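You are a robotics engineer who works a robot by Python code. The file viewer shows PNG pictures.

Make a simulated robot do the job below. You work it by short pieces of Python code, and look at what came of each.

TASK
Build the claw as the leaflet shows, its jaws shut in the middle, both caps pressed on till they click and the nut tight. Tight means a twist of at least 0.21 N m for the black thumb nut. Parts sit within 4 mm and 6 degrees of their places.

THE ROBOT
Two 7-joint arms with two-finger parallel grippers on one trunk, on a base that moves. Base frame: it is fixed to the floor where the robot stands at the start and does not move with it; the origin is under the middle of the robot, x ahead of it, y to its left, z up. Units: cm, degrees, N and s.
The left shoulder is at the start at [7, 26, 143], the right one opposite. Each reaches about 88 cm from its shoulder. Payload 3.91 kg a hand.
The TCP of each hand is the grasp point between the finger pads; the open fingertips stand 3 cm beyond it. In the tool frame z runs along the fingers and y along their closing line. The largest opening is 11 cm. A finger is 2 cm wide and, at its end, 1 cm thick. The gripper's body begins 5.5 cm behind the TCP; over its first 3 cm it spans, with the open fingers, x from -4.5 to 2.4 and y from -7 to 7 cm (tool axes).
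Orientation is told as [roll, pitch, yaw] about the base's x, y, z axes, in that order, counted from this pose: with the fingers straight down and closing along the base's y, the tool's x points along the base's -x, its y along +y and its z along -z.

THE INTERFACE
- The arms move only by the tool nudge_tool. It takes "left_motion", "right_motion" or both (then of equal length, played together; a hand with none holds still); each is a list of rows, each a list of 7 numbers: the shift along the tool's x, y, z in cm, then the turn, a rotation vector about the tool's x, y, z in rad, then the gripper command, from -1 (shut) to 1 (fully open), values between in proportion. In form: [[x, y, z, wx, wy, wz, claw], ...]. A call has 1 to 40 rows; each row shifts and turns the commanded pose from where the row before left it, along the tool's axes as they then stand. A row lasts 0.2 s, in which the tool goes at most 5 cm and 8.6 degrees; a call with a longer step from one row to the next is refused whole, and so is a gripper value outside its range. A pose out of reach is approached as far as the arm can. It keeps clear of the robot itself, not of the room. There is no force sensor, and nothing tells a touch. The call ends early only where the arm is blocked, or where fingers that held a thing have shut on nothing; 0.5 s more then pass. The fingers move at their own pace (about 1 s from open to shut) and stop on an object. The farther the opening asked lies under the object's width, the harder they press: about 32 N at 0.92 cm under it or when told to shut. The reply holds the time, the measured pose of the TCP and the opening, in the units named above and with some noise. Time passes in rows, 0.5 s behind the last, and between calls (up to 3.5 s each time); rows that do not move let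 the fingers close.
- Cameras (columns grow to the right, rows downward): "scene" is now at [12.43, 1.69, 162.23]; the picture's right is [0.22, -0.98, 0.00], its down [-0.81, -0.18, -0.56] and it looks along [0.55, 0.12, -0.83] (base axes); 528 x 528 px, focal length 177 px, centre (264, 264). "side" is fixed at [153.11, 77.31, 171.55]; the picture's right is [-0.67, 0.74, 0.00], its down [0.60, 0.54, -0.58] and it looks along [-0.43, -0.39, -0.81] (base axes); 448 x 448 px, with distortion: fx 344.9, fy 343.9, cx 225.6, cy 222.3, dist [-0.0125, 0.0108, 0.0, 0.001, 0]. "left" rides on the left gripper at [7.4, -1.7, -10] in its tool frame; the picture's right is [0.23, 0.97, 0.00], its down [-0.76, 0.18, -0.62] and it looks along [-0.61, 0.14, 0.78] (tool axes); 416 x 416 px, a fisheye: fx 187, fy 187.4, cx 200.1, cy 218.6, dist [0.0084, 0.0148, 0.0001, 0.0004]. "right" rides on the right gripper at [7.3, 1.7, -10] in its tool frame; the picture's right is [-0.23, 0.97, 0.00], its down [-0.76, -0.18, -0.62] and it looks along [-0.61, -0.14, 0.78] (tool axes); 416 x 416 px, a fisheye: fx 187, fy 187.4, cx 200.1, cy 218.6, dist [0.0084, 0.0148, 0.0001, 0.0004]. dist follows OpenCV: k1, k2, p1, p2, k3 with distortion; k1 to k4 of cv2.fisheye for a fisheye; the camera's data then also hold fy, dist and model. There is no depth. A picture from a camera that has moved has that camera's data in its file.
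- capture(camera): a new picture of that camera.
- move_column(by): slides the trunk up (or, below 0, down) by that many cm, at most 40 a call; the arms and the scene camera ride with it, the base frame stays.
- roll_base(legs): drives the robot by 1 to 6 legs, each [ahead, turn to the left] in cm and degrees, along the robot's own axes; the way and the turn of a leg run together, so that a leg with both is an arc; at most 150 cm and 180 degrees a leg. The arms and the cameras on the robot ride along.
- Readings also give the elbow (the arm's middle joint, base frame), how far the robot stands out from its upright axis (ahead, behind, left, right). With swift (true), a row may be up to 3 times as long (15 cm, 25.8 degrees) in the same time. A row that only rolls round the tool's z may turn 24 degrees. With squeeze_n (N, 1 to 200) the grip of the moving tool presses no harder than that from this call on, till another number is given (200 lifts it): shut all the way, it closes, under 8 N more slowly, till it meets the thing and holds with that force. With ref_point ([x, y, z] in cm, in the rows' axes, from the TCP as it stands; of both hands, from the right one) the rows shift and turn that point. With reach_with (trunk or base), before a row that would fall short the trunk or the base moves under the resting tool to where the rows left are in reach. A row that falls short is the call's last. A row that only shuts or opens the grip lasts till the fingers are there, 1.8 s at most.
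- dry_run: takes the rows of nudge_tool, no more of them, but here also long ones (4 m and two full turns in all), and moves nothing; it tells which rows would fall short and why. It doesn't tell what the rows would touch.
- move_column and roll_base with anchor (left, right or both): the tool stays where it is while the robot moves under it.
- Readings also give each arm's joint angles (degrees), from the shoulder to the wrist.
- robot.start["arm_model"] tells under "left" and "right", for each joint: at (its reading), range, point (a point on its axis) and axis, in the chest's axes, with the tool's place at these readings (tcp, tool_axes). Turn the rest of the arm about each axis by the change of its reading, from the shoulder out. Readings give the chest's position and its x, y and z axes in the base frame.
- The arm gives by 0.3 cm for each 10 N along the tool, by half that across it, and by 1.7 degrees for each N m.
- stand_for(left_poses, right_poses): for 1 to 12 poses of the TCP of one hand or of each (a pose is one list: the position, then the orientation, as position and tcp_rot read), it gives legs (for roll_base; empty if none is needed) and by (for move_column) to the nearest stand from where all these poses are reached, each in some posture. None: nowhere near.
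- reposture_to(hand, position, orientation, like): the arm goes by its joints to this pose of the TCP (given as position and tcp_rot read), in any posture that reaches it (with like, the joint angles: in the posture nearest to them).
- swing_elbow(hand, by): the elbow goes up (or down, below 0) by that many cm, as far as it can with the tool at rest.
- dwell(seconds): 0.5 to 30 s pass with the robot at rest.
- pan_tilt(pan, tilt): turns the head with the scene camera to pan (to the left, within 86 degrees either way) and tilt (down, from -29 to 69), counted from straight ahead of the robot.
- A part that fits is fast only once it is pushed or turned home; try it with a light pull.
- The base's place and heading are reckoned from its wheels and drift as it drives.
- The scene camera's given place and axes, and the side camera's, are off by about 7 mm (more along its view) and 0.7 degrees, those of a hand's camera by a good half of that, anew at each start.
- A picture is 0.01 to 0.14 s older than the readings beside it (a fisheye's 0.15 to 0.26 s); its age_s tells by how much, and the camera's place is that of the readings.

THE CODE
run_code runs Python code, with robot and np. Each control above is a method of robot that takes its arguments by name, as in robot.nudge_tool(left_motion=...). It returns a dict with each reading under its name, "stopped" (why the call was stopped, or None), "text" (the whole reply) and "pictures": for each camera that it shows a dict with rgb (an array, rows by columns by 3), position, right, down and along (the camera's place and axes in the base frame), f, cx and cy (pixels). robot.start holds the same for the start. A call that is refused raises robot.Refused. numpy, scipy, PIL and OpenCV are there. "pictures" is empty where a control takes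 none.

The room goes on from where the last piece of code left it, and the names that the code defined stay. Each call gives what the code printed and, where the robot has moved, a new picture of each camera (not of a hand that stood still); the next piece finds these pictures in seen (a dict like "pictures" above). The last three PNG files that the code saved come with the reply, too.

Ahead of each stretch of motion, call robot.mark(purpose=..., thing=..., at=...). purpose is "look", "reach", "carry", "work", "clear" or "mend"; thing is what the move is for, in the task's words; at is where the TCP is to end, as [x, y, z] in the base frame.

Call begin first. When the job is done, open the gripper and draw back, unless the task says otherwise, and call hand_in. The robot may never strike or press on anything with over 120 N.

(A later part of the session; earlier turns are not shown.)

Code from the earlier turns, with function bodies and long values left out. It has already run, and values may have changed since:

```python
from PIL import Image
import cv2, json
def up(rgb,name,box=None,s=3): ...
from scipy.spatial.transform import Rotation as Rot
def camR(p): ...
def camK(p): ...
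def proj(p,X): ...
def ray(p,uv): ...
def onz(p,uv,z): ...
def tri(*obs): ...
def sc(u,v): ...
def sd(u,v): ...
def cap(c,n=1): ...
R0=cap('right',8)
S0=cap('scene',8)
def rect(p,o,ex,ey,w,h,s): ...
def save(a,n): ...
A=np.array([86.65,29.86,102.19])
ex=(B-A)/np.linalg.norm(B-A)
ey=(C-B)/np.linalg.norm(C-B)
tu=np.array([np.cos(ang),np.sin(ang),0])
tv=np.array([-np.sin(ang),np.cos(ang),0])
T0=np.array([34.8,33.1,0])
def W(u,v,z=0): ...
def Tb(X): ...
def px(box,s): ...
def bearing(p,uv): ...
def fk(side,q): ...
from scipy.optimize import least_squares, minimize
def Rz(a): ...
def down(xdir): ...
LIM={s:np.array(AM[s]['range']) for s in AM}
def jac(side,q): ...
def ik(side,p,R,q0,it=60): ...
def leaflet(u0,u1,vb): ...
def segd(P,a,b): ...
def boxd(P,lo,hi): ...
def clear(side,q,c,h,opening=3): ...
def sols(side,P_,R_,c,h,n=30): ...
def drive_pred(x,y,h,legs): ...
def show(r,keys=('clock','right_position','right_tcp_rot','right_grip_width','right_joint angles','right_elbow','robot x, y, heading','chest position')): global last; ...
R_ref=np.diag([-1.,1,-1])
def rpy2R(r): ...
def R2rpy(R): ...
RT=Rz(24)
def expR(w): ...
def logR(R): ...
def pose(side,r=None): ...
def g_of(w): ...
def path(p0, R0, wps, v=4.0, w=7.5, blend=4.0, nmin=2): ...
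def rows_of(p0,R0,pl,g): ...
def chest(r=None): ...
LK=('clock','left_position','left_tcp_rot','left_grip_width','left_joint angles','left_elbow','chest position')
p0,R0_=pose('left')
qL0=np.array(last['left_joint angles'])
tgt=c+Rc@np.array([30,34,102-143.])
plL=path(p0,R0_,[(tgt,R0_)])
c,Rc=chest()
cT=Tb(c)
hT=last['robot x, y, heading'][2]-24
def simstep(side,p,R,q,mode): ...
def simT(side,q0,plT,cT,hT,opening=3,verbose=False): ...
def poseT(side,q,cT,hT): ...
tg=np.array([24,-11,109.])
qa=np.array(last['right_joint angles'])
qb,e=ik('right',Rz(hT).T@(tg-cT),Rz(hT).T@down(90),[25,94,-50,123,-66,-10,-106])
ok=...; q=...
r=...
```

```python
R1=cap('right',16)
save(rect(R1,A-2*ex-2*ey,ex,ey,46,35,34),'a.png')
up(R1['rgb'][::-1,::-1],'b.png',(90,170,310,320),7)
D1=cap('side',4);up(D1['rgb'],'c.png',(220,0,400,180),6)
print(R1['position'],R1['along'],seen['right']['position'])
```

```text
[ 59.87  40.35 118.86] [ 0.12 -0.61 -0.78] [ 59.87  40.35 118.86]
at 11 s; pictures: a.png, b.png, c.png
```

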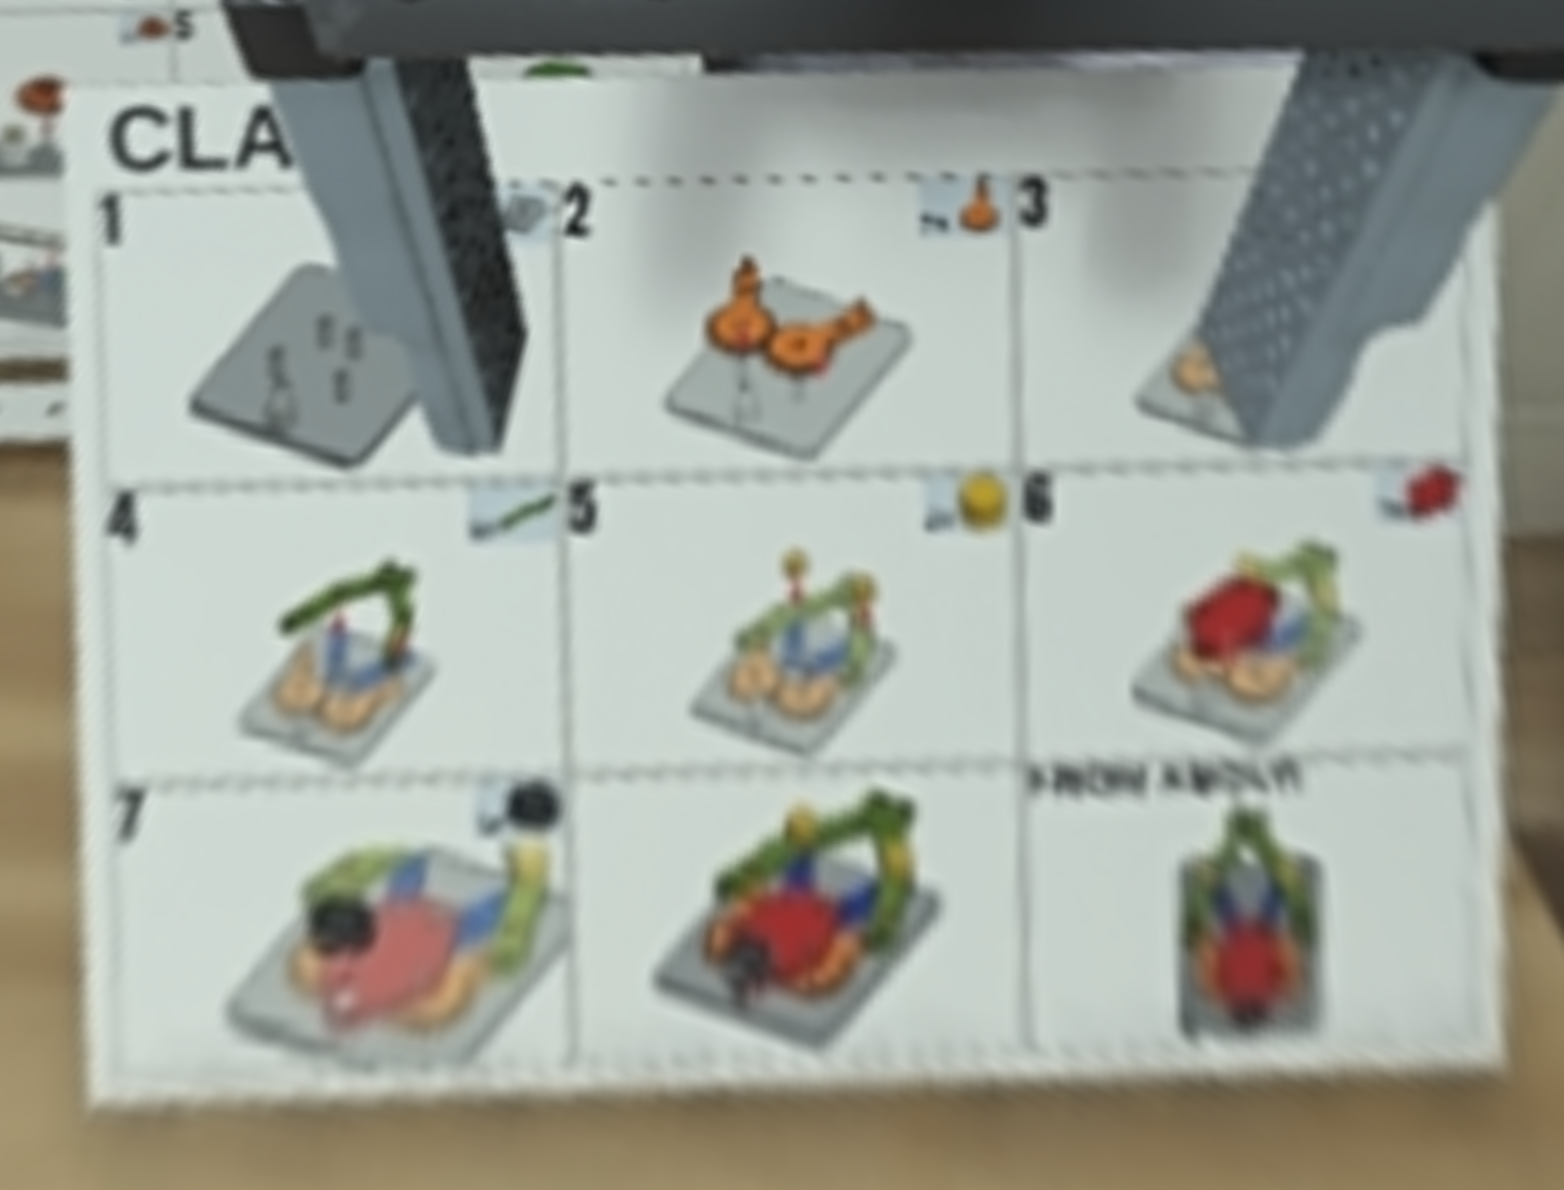

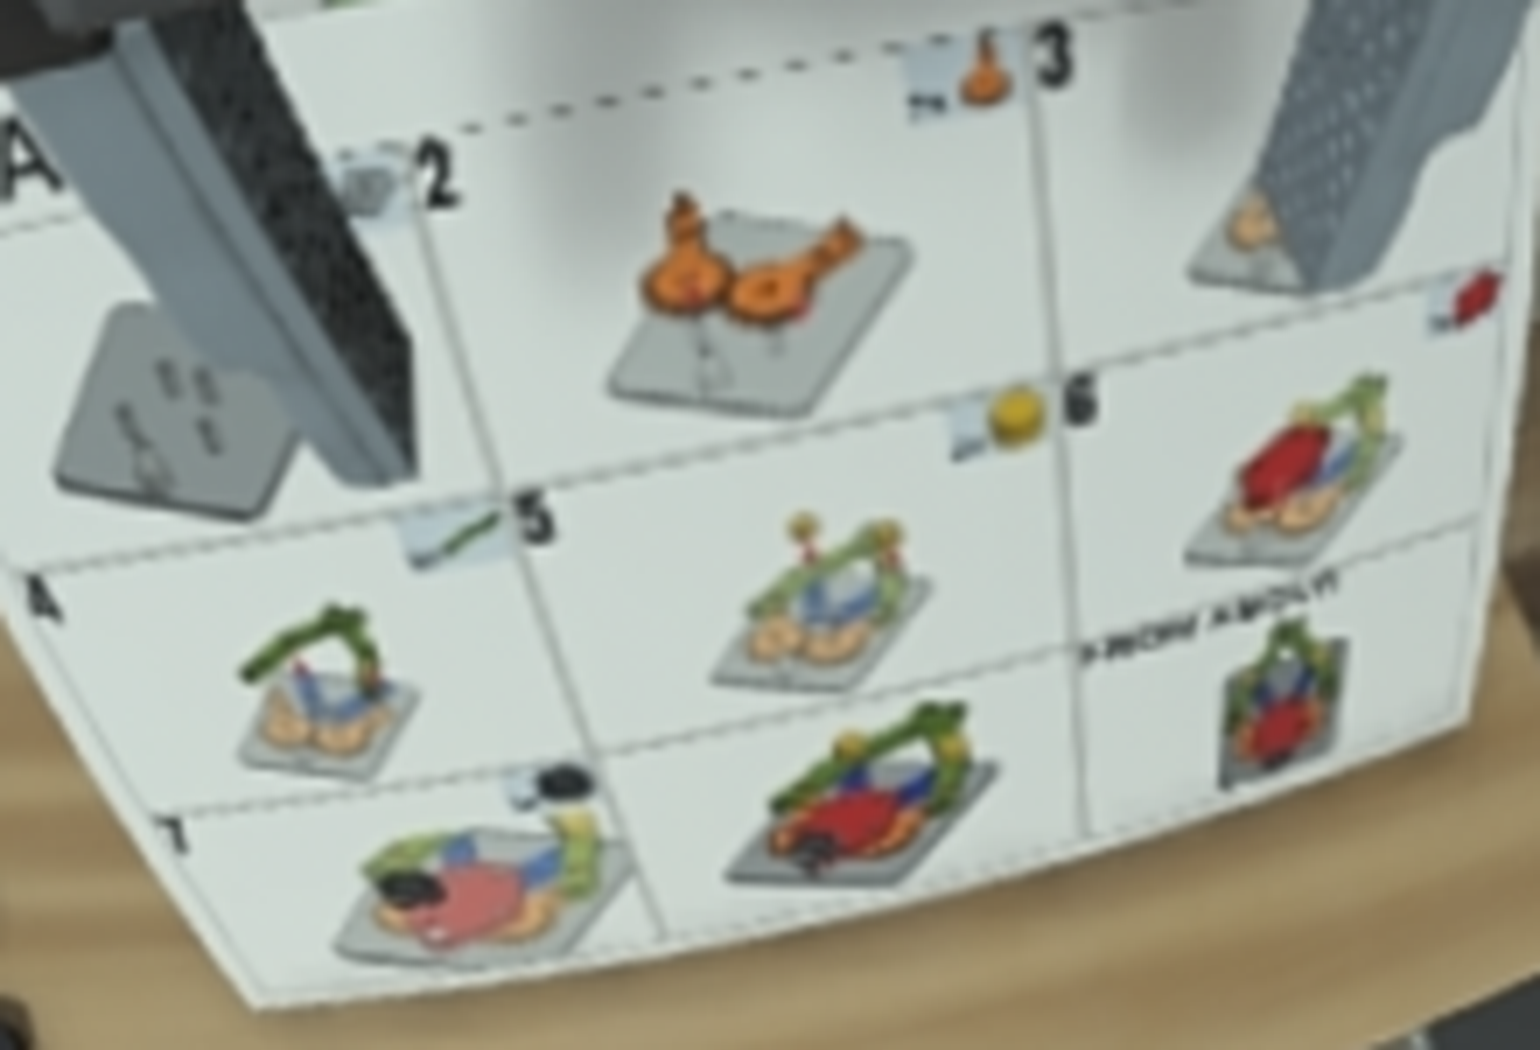

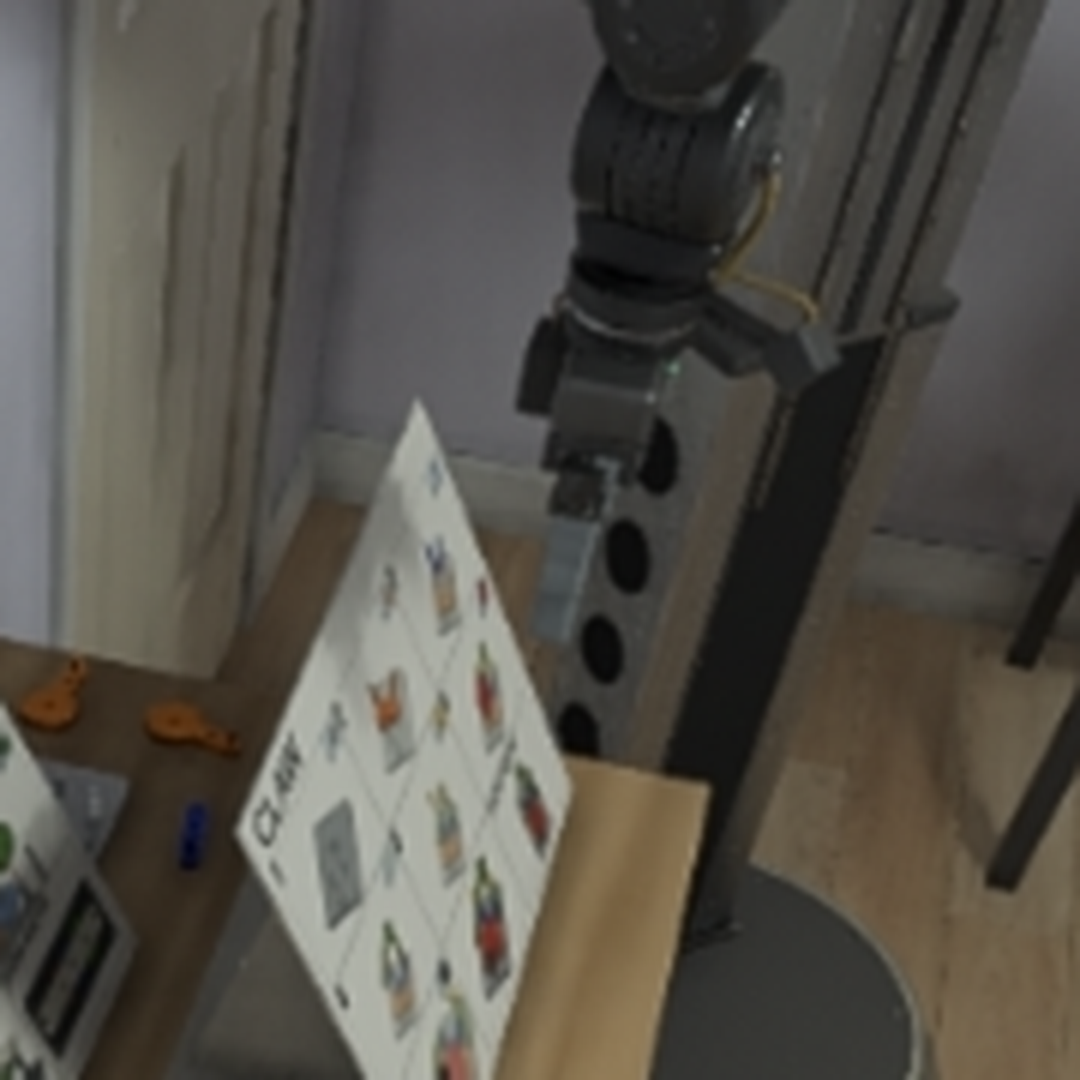

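```python
def setT(x,y,a):
    global T0,tu,tv,RT,TA
    TA=a;T0=np.array([x,y,0.]);RT=Rz(a);tu=RT[:,0].copy();tv=RT[:,1].copy()
TA=24.
def regT(obs,apply=True):
    # obs: (picture, pixel, table point)
    def f(x): return np.concatenate([proj(p,Rz(x[2])@np.array(X,float)+[x[0],x[1],0])-uv for p,uv,X in obs])
    s=least_squares(f,[T0[0],T0[1],TA]);print('T',s.x,'res',s.fun)
    if apply:setT(*s.x)
o=A-2*ex-2*ey
back=lambda u,v:proj(R1,o+u/34*ex+v/34*ey)
regT([(R1,back(62,87),[46.2,-24,102]),(R1,back(88,1110),[46.2,-9,76.3]),(R1,back(1508,1070),[4.2,-9,76.3]),(R1,(91,116),[0,0,75.6]),(R1,(369.5,145.5),[73.5,-22.3,76.5])])
c,Rc=chest();cT=Tb(c);hT=last['robot x, y, heading'][2]-TA;print(cT,hT)
q=np.array(last['right_joint angles']);qL=np.array(last['left_joint angles'])
def checkdrive(legs):
    c,Rc=chest();cT=Tb(c);hT=np.degrees(np.arctan2(Rc[1,0],Rc[0,0]))-TA
    q=np.array(last['right_joint angles']);qL=np.array(last['left_joint angles'])
    x,y,h=cT[0],cT[1],hT
    for d,a in legs:
        for i in range(4):
            x,y,h=drive_pred(x,y,h,[[d/4,a/4]]);cc=np.array([x,y,cT[2]])
            col=np.array([[-10,-10,0],[-21,-10,0],[-10,10,0],[-21,10,0]])@Rz(h).T+cc
            print(np.array([x,y,h]),'leg',round(np.hypot(x-3.5,y+5.5),1),'colv',col[:,1].min().round(1),'R',poseT('right',q,cc,h)[0].round(1),{k:float(v) for k,v in clear('right',q,cc,h,last['right_grip_width'])[0].items()},'L',poseT('left',qL,cc,h)[0].round(0),min(clear('left',qL,cc,h,11)[0].values()))
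    return W(*poseT('right',q,cc,h)[0])
legs=[[12,0],[41,-52]]
at=checkdrive(legs)
```

```text
T [34.26 32.51 25.04] res [-0.05  0.27  1.    0.14 -0.    0.49 -1.65 -0.26  0.95 -0.09]
[-32.72   7.18 142.93] 43.964840508622345
[-30.55   9.25  43.7 ] leg 37.1 colv -12.5 R [ 26.7  -9.1 108.9] {'claw': 13.8, 'gear': 34.7, 'turn': 69.5, 'wall': 20.6} L [-32.  55. 102.] 70.1
[-28.38  11.33  43.7 ] leg 36.0 colv -10.4 R [ 28.8  -7.1 108.9] {'claw': 15.6, 'gear': 36.5, 'turn': 68.6, 'wall': 22.7} L [-30.  57. 102.] 70.9
[-26.21  13.4   43.7 ] leg 35.2 colv -8.3 R [ 31.   -5.  108.9] {'claw': 17.4, 'gear': 38.3, 'turn': 67.9, 'wall': 24.8} L [-28.  59. 102.] 71.8
[-24.04  15.47  43.7 ] leg 34.6 colv -6.3 R [ 33.2  -2.9 108.9] {'claw': 19.2, 'gear': 40.1, 'turn': 67.2, 'wall': 26.9} L [-26.  61. 102.] 72.8
[-15.9   21.65  30.7 ] leg 33.4 colv 2.3 R [ 35.7  -9.1 108.9] {'claw': 12.5, 'gear': 33.4, 'turn': 61.5, 'wall': 22.6} L [ -7.  66. 102.] 72.9
[-6.57 25.85 17.7 ] leg 32.9 colv 9.9 R [ 36.8 -15.8 108.9] {'claw': 5.7, 'gear': 26.5, 'turn': 57.6, 'wall': 18.9} L [ 12.  67. 102.] 73.0
[ 3.47 27.83  4.7 ] leg 33.3 colv 16.1 R [ 36.4 -22.5 108.9] {'claw': 3.7, 'gear': 19.7, 'turn': 55.2, 'wall': 15.9} L [ 31.  64. 102.] 69.9
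[13.69 27.51 -8.3 ] leg 34.5 colv 19.1 R [ 34.4 -28.9 108.9] {'claw': 3.7, 'gear': 13.4, 'turn': 55.5, 'wall': 13.9} L [ 48.  57. 102.] 63.0
at 11 s; pictures: none, as the robot has not moved
```

```python
legs=[[13,0],[40,-53]]
robot.mark(purpose='reach',thing="the claw's plate",at=at.round(1).tolist())
r=robot.roll_base(legs=legs);show(r)
```

```text
STOPPED stopped in leg 2: the robot was blocked (the scanner: something stands in the base's way); the commanded pose is now the measured one
clock 15.2 
right_position [67.38, 43.56, 108.97] ('T', array([ 34.68,  -4.  , 108.97]))
right_tcp_rot [0.2, -0.2, -69.5] 
right_grip_width 11.01 
right_joint angles [20.4, 91.6, -39.9, 124.1, -73.0, -9.7, -103.4] 
right_elbow [69.74, 21.53, 142.8] ('T', array([ 27.5 , -24.96, 142.8 ]))
robot x, y, heading [7.18, 39.7, 65.2] 
chest position [7.32, 39.6, 142.95] ('T', array([-21.41,  17.83, 142.95]))
at 15 s; pictures: scene, right, left, side
```

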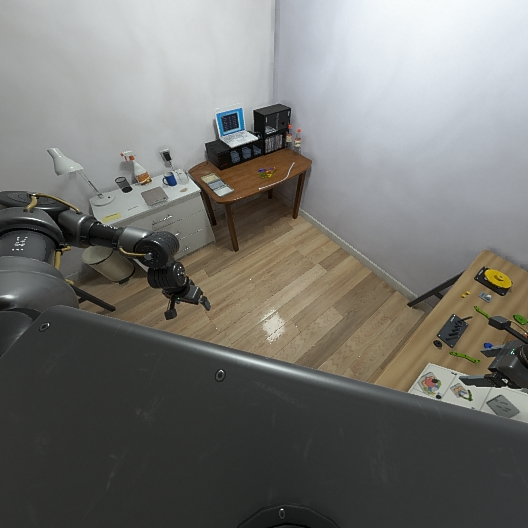

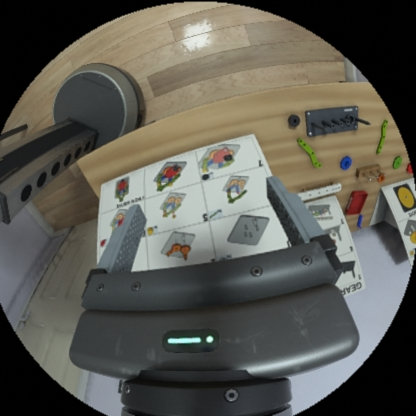

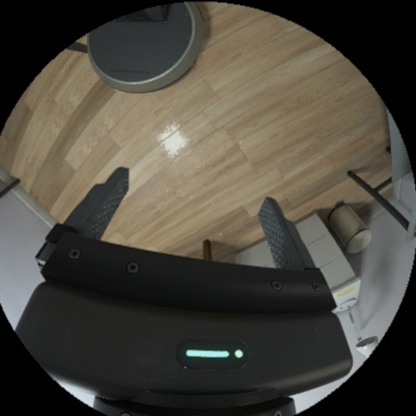

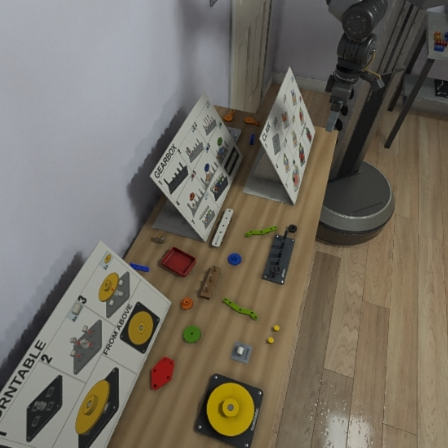

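```python
R2=cap('right',12)
save(rect(R2,W(110,-60,75.6),-tu,tv,125,75,12),'a.png')
o=W(46.2,-24,102);exx=-tu;eyy=(W(46.2,-9,76.3)-o);eyy/=np.linalg.norm(eyy)
save(rect(R2,o-2*exx-2*eyy,exx,eyy,46,35,34),'b.png')
Ts=(T0[0],T0[1],TA);setT(34.8,33.1,24)
save(np.hstack([rect(p,W(20,-30,0),-tu,tv,40,40,16) for p in (S0,R0)]),'c.png')
setT(*Ts)
```

```text
at 15 s; pictures: a.png, b.png, c.png
```

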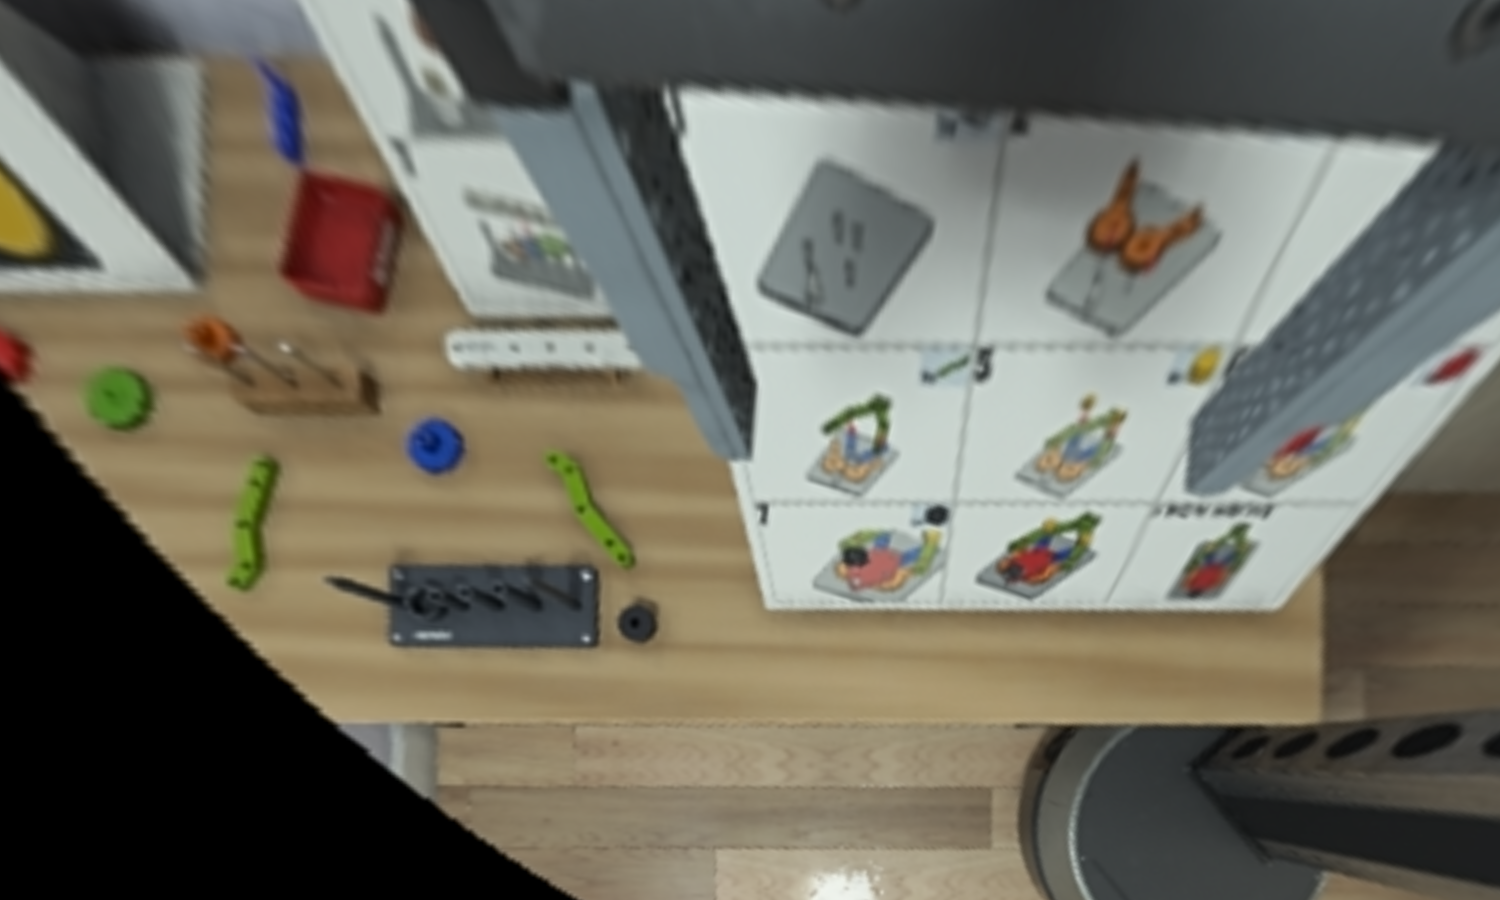

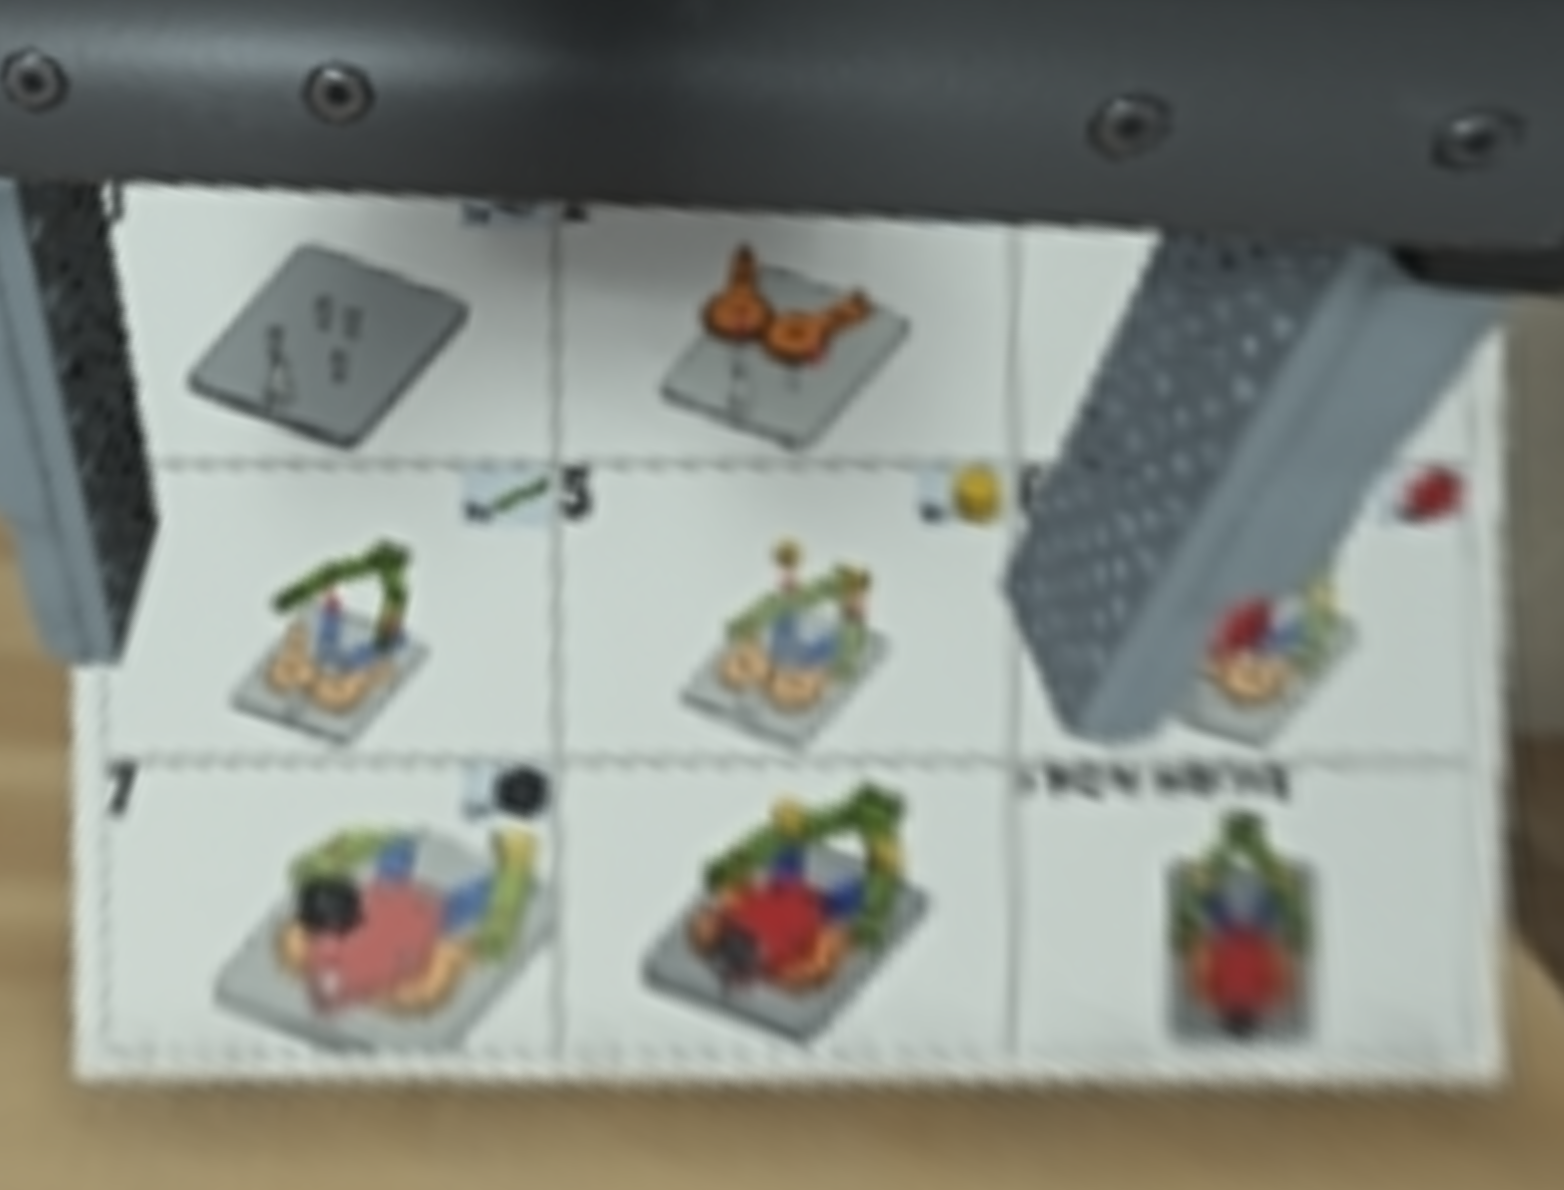

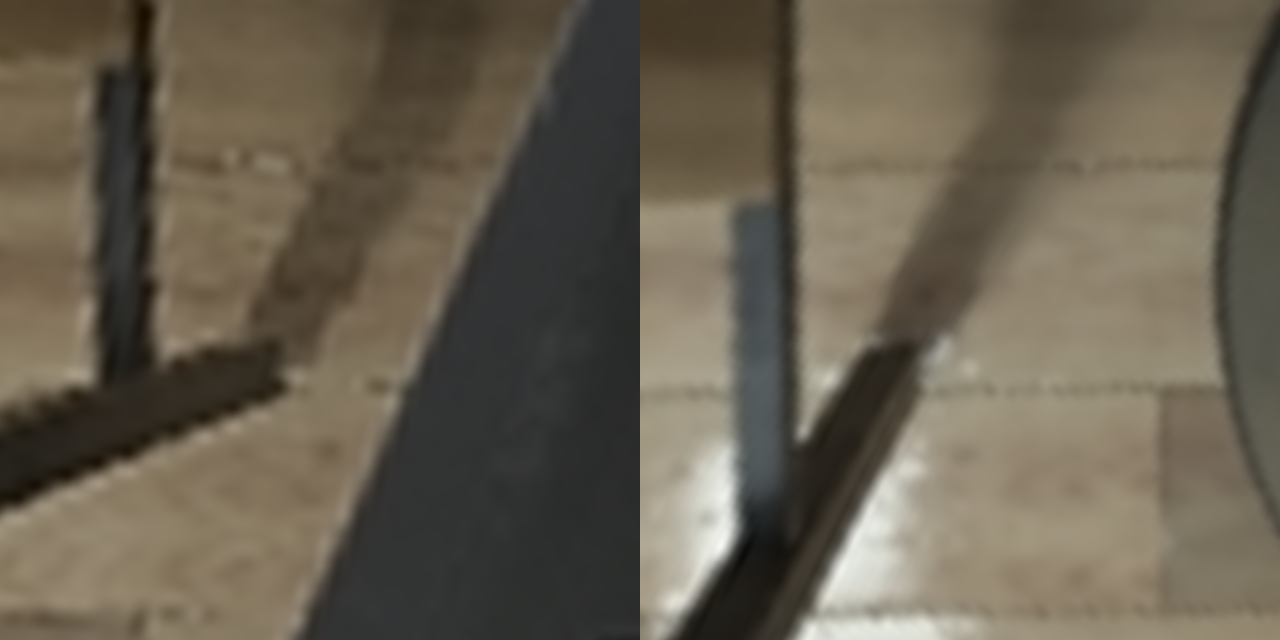

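```python
legs=[[0,13],[28,-53],[8,0]]
at=checkdrive(legs)
robot.mark(purpose='reach',thing="the claw's plate",at=at.round(1).tolist())
r=robot.roll_base(legs=legs);show(r)
```

```text
[-21.41  17.83  43.41] leg 34.1 colv -3.9 R [ 35.8  -0.9 109. ] {'claw': 20.9, 'gear': 41.8, 'turn': 66.4, 'wall': 28.9} L [-23.  63. 102.] 73.9
[-21.41  17.83  46.66] leg 34.1 colv -4.3 R [ 36.7   2.4 109. ] {'claw': 23.7, 'gear': 43.5, 'turn': 67.8, 'wall': 31.9} L [-25.  63. 102.] 74.7
[-21.41  17.83  49.91] leg 34.1 colv -4.7 R [ 37.5   5.7 109. ] {'claw': 26.2, 'gear': 45.4, 'turn': 69.5, 'wall': 35.0} L [-28.  63. 102.] 75.5
[-21.41  17.83  53.16] leg 34.1 colv -5.0 R [ 38.1   9.1 109. ] {'claw': 28.8, 'gear': 47.4, 'turn': 71.5, 'wall': 38.1} L [-31.  62. 102.] 76.2
[-16.61  22.89  39.91] leg 34.8 colv 1.8 R [ 39.3   0.8 109. ] {'claw': 22.0, 'gear': 42.9, 'turn': 64.6, 'wall': 31.0} L [-15.  68. 102.] 76.5
[-10.77  26.73  26.66] leg 35.2 colv 8.4 R [ 38.6  -7.6 109. ] {'claw': 13.4, 'gear': 34.3, 'turn': 59.9, 'wall': 24.9} L [  1.  71. 102.] 76.4
[-4.21 29.12 13.41] leg 35.5 colv 14.5 R [ 36.  -15.6 109. ] {'claw': 5.5, 'gear': 26.3, 'turn': 58.3, 'wall': 20.2} L [ 17.  69. 102.] 74.7
[ 2.73 29.94  0.16] leg 35.5 colv 19.9 R [ 31.6 -22.8 109. ] {'claw': 3.8, 'gear': 19.1, 'turn': 59.7, 'wall': 17.1} L [ 33.  64. 102.] 69.8
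[ 4.73 29.95  0.16] leg 35.5 colv 19.9 R [ 33.6 -22.8 109. ] {'claw': 3.8, 'gear': 19.1, 'turn': 57.8, 'wall': 17.1} L [ 35.  64. 102.] 69.8
[ 6.73 29.95  0.16] leg 35.6 colv 19.9 R [ 35.6 -22.8 109. ] {'claw': 3.8, 'gear': 19.1, 'turn': 56.0, 'wall': 17.1} L [ 37.  64. 102.] 69.8
[ 8.73 29.96  0.16] leg 35.8 colv 19.9 R [ 37.6 -22.8 109. ] {'claw': 3.8, 'gear': 19.1, 'turn': 54.2, 'wall': 17.1} L [ 39.  64. 102.] 69.8
[10.73 29.97  0.16] leg 36.2 colv 19.9 R [ 39.6 -22.8 109. ] {'claw': 3.8, 'gear': 19.1, 'turn': 52.3, 'wall': 17.1} L [ 41.  64. 102.] 69.8
STOPPED stopped in leg 1: the robot was blocked (the scanner: something stands in the base's way); the commanded pose is now the measured one
clock 17.3 
right_position [67.34, 43.8, 108.99] ('T', array([ 34.75,  -3.77, 108.99]))
right_tcp_rot [0.1, -0.3, -69.3] 
right_grip_width 11.01 
right_joint angles [20.4, 91.6, -39.9, 124.1, -73.0, -9.7, -103.4] 
right_elbow [69.39, 22.03, 142.85] ('T', array([ 27.39, -24.36, 142.85]))
robot x, y, heading [7.18, 39.7, 65.4] 
chest position [7.33, 39.62, 142.95] ('T', array([-21.39,  17.84, 142.95]))
at 17 s; pictures: scene, side
```

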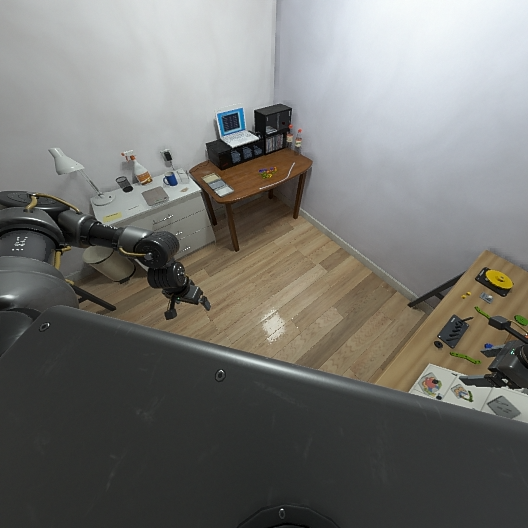

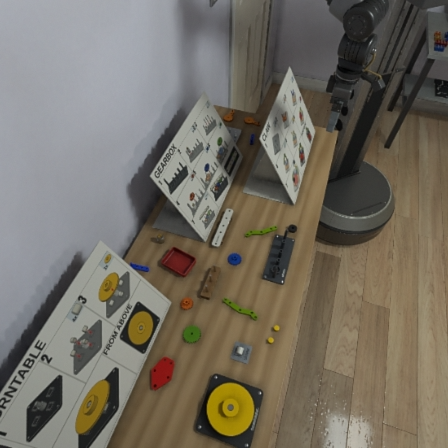

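```python
legs=[[-9,5],[3,20],[32,-65],[11,0]]
at=checkdrive(legs)
robot.mark(purpose='mend',thing="way round the table's corner to the claw's plate",at=at.round(1).tolist())
r=robot.roll_base(legs=legs);show(r)
```

```text
[-23.09  16.36  41.6 ] leg 34.4 colv -5.1 R [ 33.5  -4.1 109. ] {'claw': 17.9, 'gear': 38.9, 'turn': 66.3, 'wall': 25.9} L [-23.  62. 102.] 72.6
[-24.76  14.85  42.85] leg 34.8 colv -6.8 R [ 32.2  -4.4 109. ] {'claw': 17.8, 'gear': 38.7, 'turn': 67.2, 'wall': 25.5} L [-26.  60. 102.] 72.2
[-26.39  13.3   44.1 ] leg 35.3 colv -8.5 R [ 31.   -4.7 109. ] {'claw': 17.7, 'gear': 38.6, 'turn': 68.1, 'wall': 25.0} L [-28.  59. 102.] 71.9
[-27.99  11.72  45.35] leg 35.9 colv -10.2 R [ 29.8  -5.  109. ] {'claw': 17.4, 'gear': 38.4, 'turn': 68.9, 'wall': 24.6} L [-31.  57. 102.] 71.6
[-27.49  12.28  50.35] leg 35.7 colv -10.3 R [ 31.5   0.6 109. ] {'claw': 21.8, 'gear': 42.4, 'turn': 70.9, 'wall': 29.8} L [-34.  57. 102.] 73.4
[-27.03  12.87  55.35] leg 35.6 colv -10.1 R [ 32.8   6.4 109. ] {'claw': 26.3, 'gear': 45.6, 'turn': 73.7, 'wall': 35.4} L [-38.  57. 102.] 75.0
[-26.63  13.51  60.35] leg 35.6 colv -9.7 R [ 33.5  12.3 109. ] {'claw': 30.9, 'gear': 49.4, 'turn': 75.8, 'wall': 41.2} L [-41.  56. 102.] 76.5
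[-26.29  14.18  65.35] leg 35.7 colv -9.1 R [ 33.7  18.2 109. ] {'claw': 35.5, 'gear': 53.7, 'turn': 77.4, 'wall': 47.2} L [-45.  56. 102.] 77.9
[-21.98  20.88  49.1 ] leg 36.7 colv -1.5 R [ 36.8   8.  109. ] {'claw': 28.2, 'gear': 46.8, 'turn': 71.3, 'wall': 37.2} L [-28.  66. 102.] 78.2
[-15.96  26.11  32.85] leg 37.1 colv 6.3 R [ 36.8  -2.7 109. ] {'claw': 18.2, 'gear': 39.2, 'turn': 64.1, 'wall': 28.6} L [ -9.  71. 102.] 77.7
[-8.71 29.44 16.6 ] leg 37.0 colv 13.9 R [ 33.9 -13.  109. ] {'claw': 7.9, 'gear': 28.8, 'turn': 61.3, 'wall': 21.9} L [ 10.  71. 102.] 76.1
[-0.83 30.62  0.35] leg 36.4 colv 20.5 R [ 28.2 -22.1 109. ] {'claw': 3.8, 'gear': 19.8, 'turn': 63.1, 'wall': 17.8} L [ 29.  65. 102.] 70.6
[ 1.92 30.64  0.35] leg 36.2 colv 20.5 R [ 30.9 -22.  109. ] {'claw': 3.8, 'gear': 19.8, 'turn': 60.5, 'wall': 17.8} L [ 32.  65. 102.] 70.6
[ 4.67 30.65  0.35] leg 36.2 colv 20.5 R [ 33.7 -22.  109. ] {'claw': 3.8, 'gear': 19.8, 'turn': 58.0, 'wall': 17.8} L [ 35.  65. 102.] 70.6
[ 7.42 30.67  0.35] leg 36.4 colv 20.5 R [ 36.4 -22.  109. ] {'claw': 3.8, 'gear': 19.8, 'turn': 55.5, 'wall': 17.8} L [ 37.  65. 102.] 70.6
[10.17 30.69  0.35] leg 36.8 colv 20.6 R [ 39.2 -22.  109. ] {'claw': 3.8, 'gear': 19.8, 'turn': 53.0, 'wall': 17.8} L [ 40.  65. 102.] 70.6
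clock 23.8 
right_position [78.42, 28.01, 109.09] ('T', array([ 38.1 , -22.76, 109.09]))
right_tcp_rot [0.1, -0.2, -110.7] 
right_grip_width 11.01 
right_joint angles [20.4, 91.5, -39.9, 124.1, -73.0, -9.7, -103.5] 
right_elbow [65.52, 10.11, 143.04] ('T', array([ 18.84, -33.52, 143.04]))
robot x, y, heading [30.88, 64.73, 24.1] 
chest position [30.67, 64.59, 143.02] ('T', array([ 10.32,  30.59, 143.02]))
at 24 s; pictures: scene, right, left, side
```

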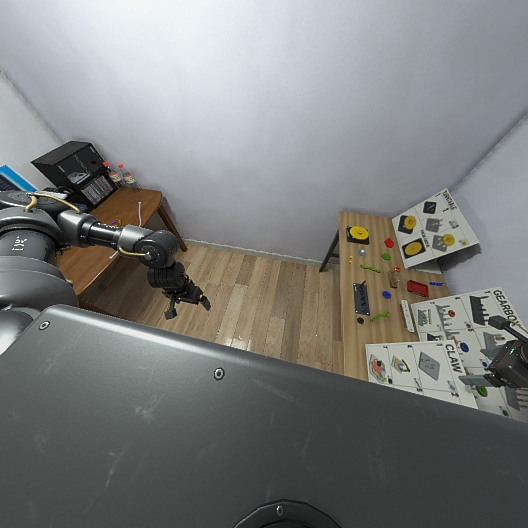

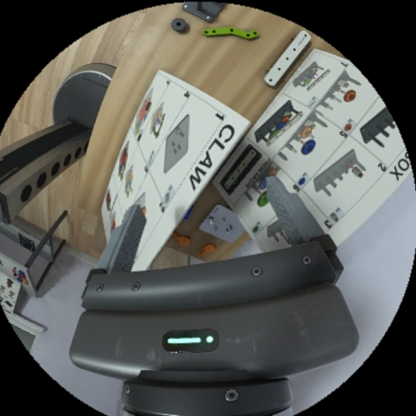

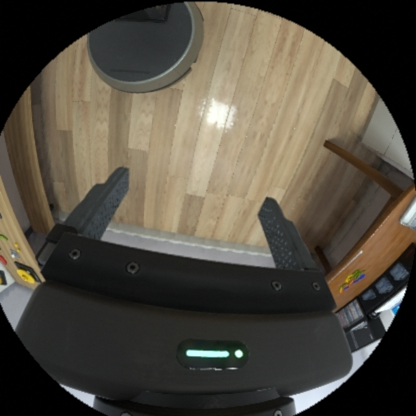

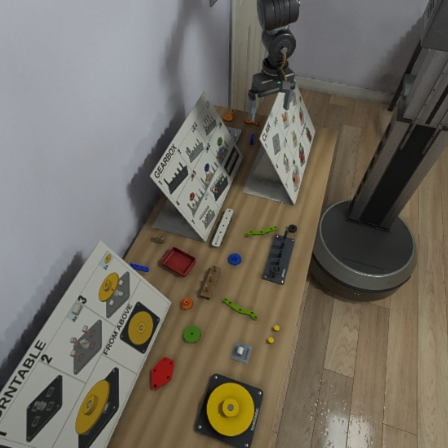

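```python
R3=cap('right',12)
from PIL import ImageDraw
def zoom(p,name,box,s,marks=(),grid=10):
    im=Image.fromarray(np.clip(p['rgb'],0,255).astype(np.uint8)).crop(box);im=im.resize((int(im.width*s),int(im.height*s)),Image.BICUBIC);d=ImageDraw.Draw(im)
    f=lambda u,v:((u+.5-box[0])*s,(v+.5-box[1])*s)
    if grid:
        for u in range(-(-box[0]//grid)*grid,box[2],grid): x,_=f(u,0);d.line([x,0,x,8],fill=(255,255,0));d.text((x+2,8),str(u),fill=(255,255,0))
        for v in range(-(-box[1]//grid)*grid,box[3],grid): _,y=f(0,v);d.line([0,y,8,y],fill=(255,255,0));d.text((10,y-5),str(v),fill=(255,255,0))
    for m in marks:
        m=np.asarray(m)
        if m.ndim==1: x,y=f(*m);d.line([x-5,y,x+5,y],fill=(255,0,255));d.line([x,y-5,x,y+5],fill=(255,0,255))
        else: d.line([f(*a) for a in m],fill=(0,255,255))
    if name: im.save(name)
    return np.array(im)
LM={'cA':[46.2,-24,102],'cD':[46.2,-9,76.3],'cC':[4.2,-9,76.3],'cB':[4.2,-24,102],'gD':[70.4,-33.1,76.3],'gC':[28.4,-33.1,76.3],'gB':[28.4,-48.2,102],'gA':[70.4,-48.2,102]}
regT([(R3,(250.5,122.5),LM['cA']),(R3,(159,69),LM['cD']),(R3,(313,48),LM['gD']),(R3,(211,180),LM['gC'])])
zoom(R3,'a.png',(60,0,416,300),4,[proj(R3,W(*x)) for x in LM.values()],20)
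def top(p,u0,u1,v0,v1,z,s,name=None,gain=1.,marks=()):
    # view as from the table's front: u grows to the left, v grows downward
    a=np.clip(rect(p,W(u1,v0,z),-tu,tv,u1-u0,v1-v0,s)*float(gain),0,255).astype(np.uint8);im=Image.fromarray(a);d=ImageDraw.Draw(im)
    g=1 if s>=40 else 5
    for u in range(int(np.ceil(u0/g))*g,int(u1)+1,g): x=(u1-u)*s;d.line([x,0,x,8],fill=(255,255,0));d.text((x+2,8),str(u),fill=(255,255,0))
    for v in range(int(np.ceil(v0/g))*g,int(v1)+1,g): y=(v-v0)*s;d.line([0,y,8,y],fill=(255,255,0));d.text((10,y-5),str(v),fill=(255,255,0))
    f=lambda m:((u1-m[0])*s,(m[1]-v0)*s)
    for m in marks:
        m=np.asarray(m)
        if m.ndim==1: x,y=f(m);d.line([x-5,y,x+5,y],fill=(255,0,255));d.line([x,y-5,x,y+5],fill=(255,0,255))
        else: d.line([f(a) for a in m],fill=(0,255,255))
    if name: im.save(name)
    return np.array(im)
top(R3,-3,35,-60,-25,76,32,'b.png',1.5)
print(Tb(last['chest position']),last['robot x, y, heading'][2]-TA,Tb(last['right_position']))
```

```text
T [32.86 32.15 24.8 ] res [-0.26 -1.23  0.28  0.23  0.22  0.37  0.37  3.02]
[ 11.62  30.37 143.02] -0.7020948825305169 [ 39.62 -22.87 109.09]
at 24 s; pictures: a.png, b.png
```

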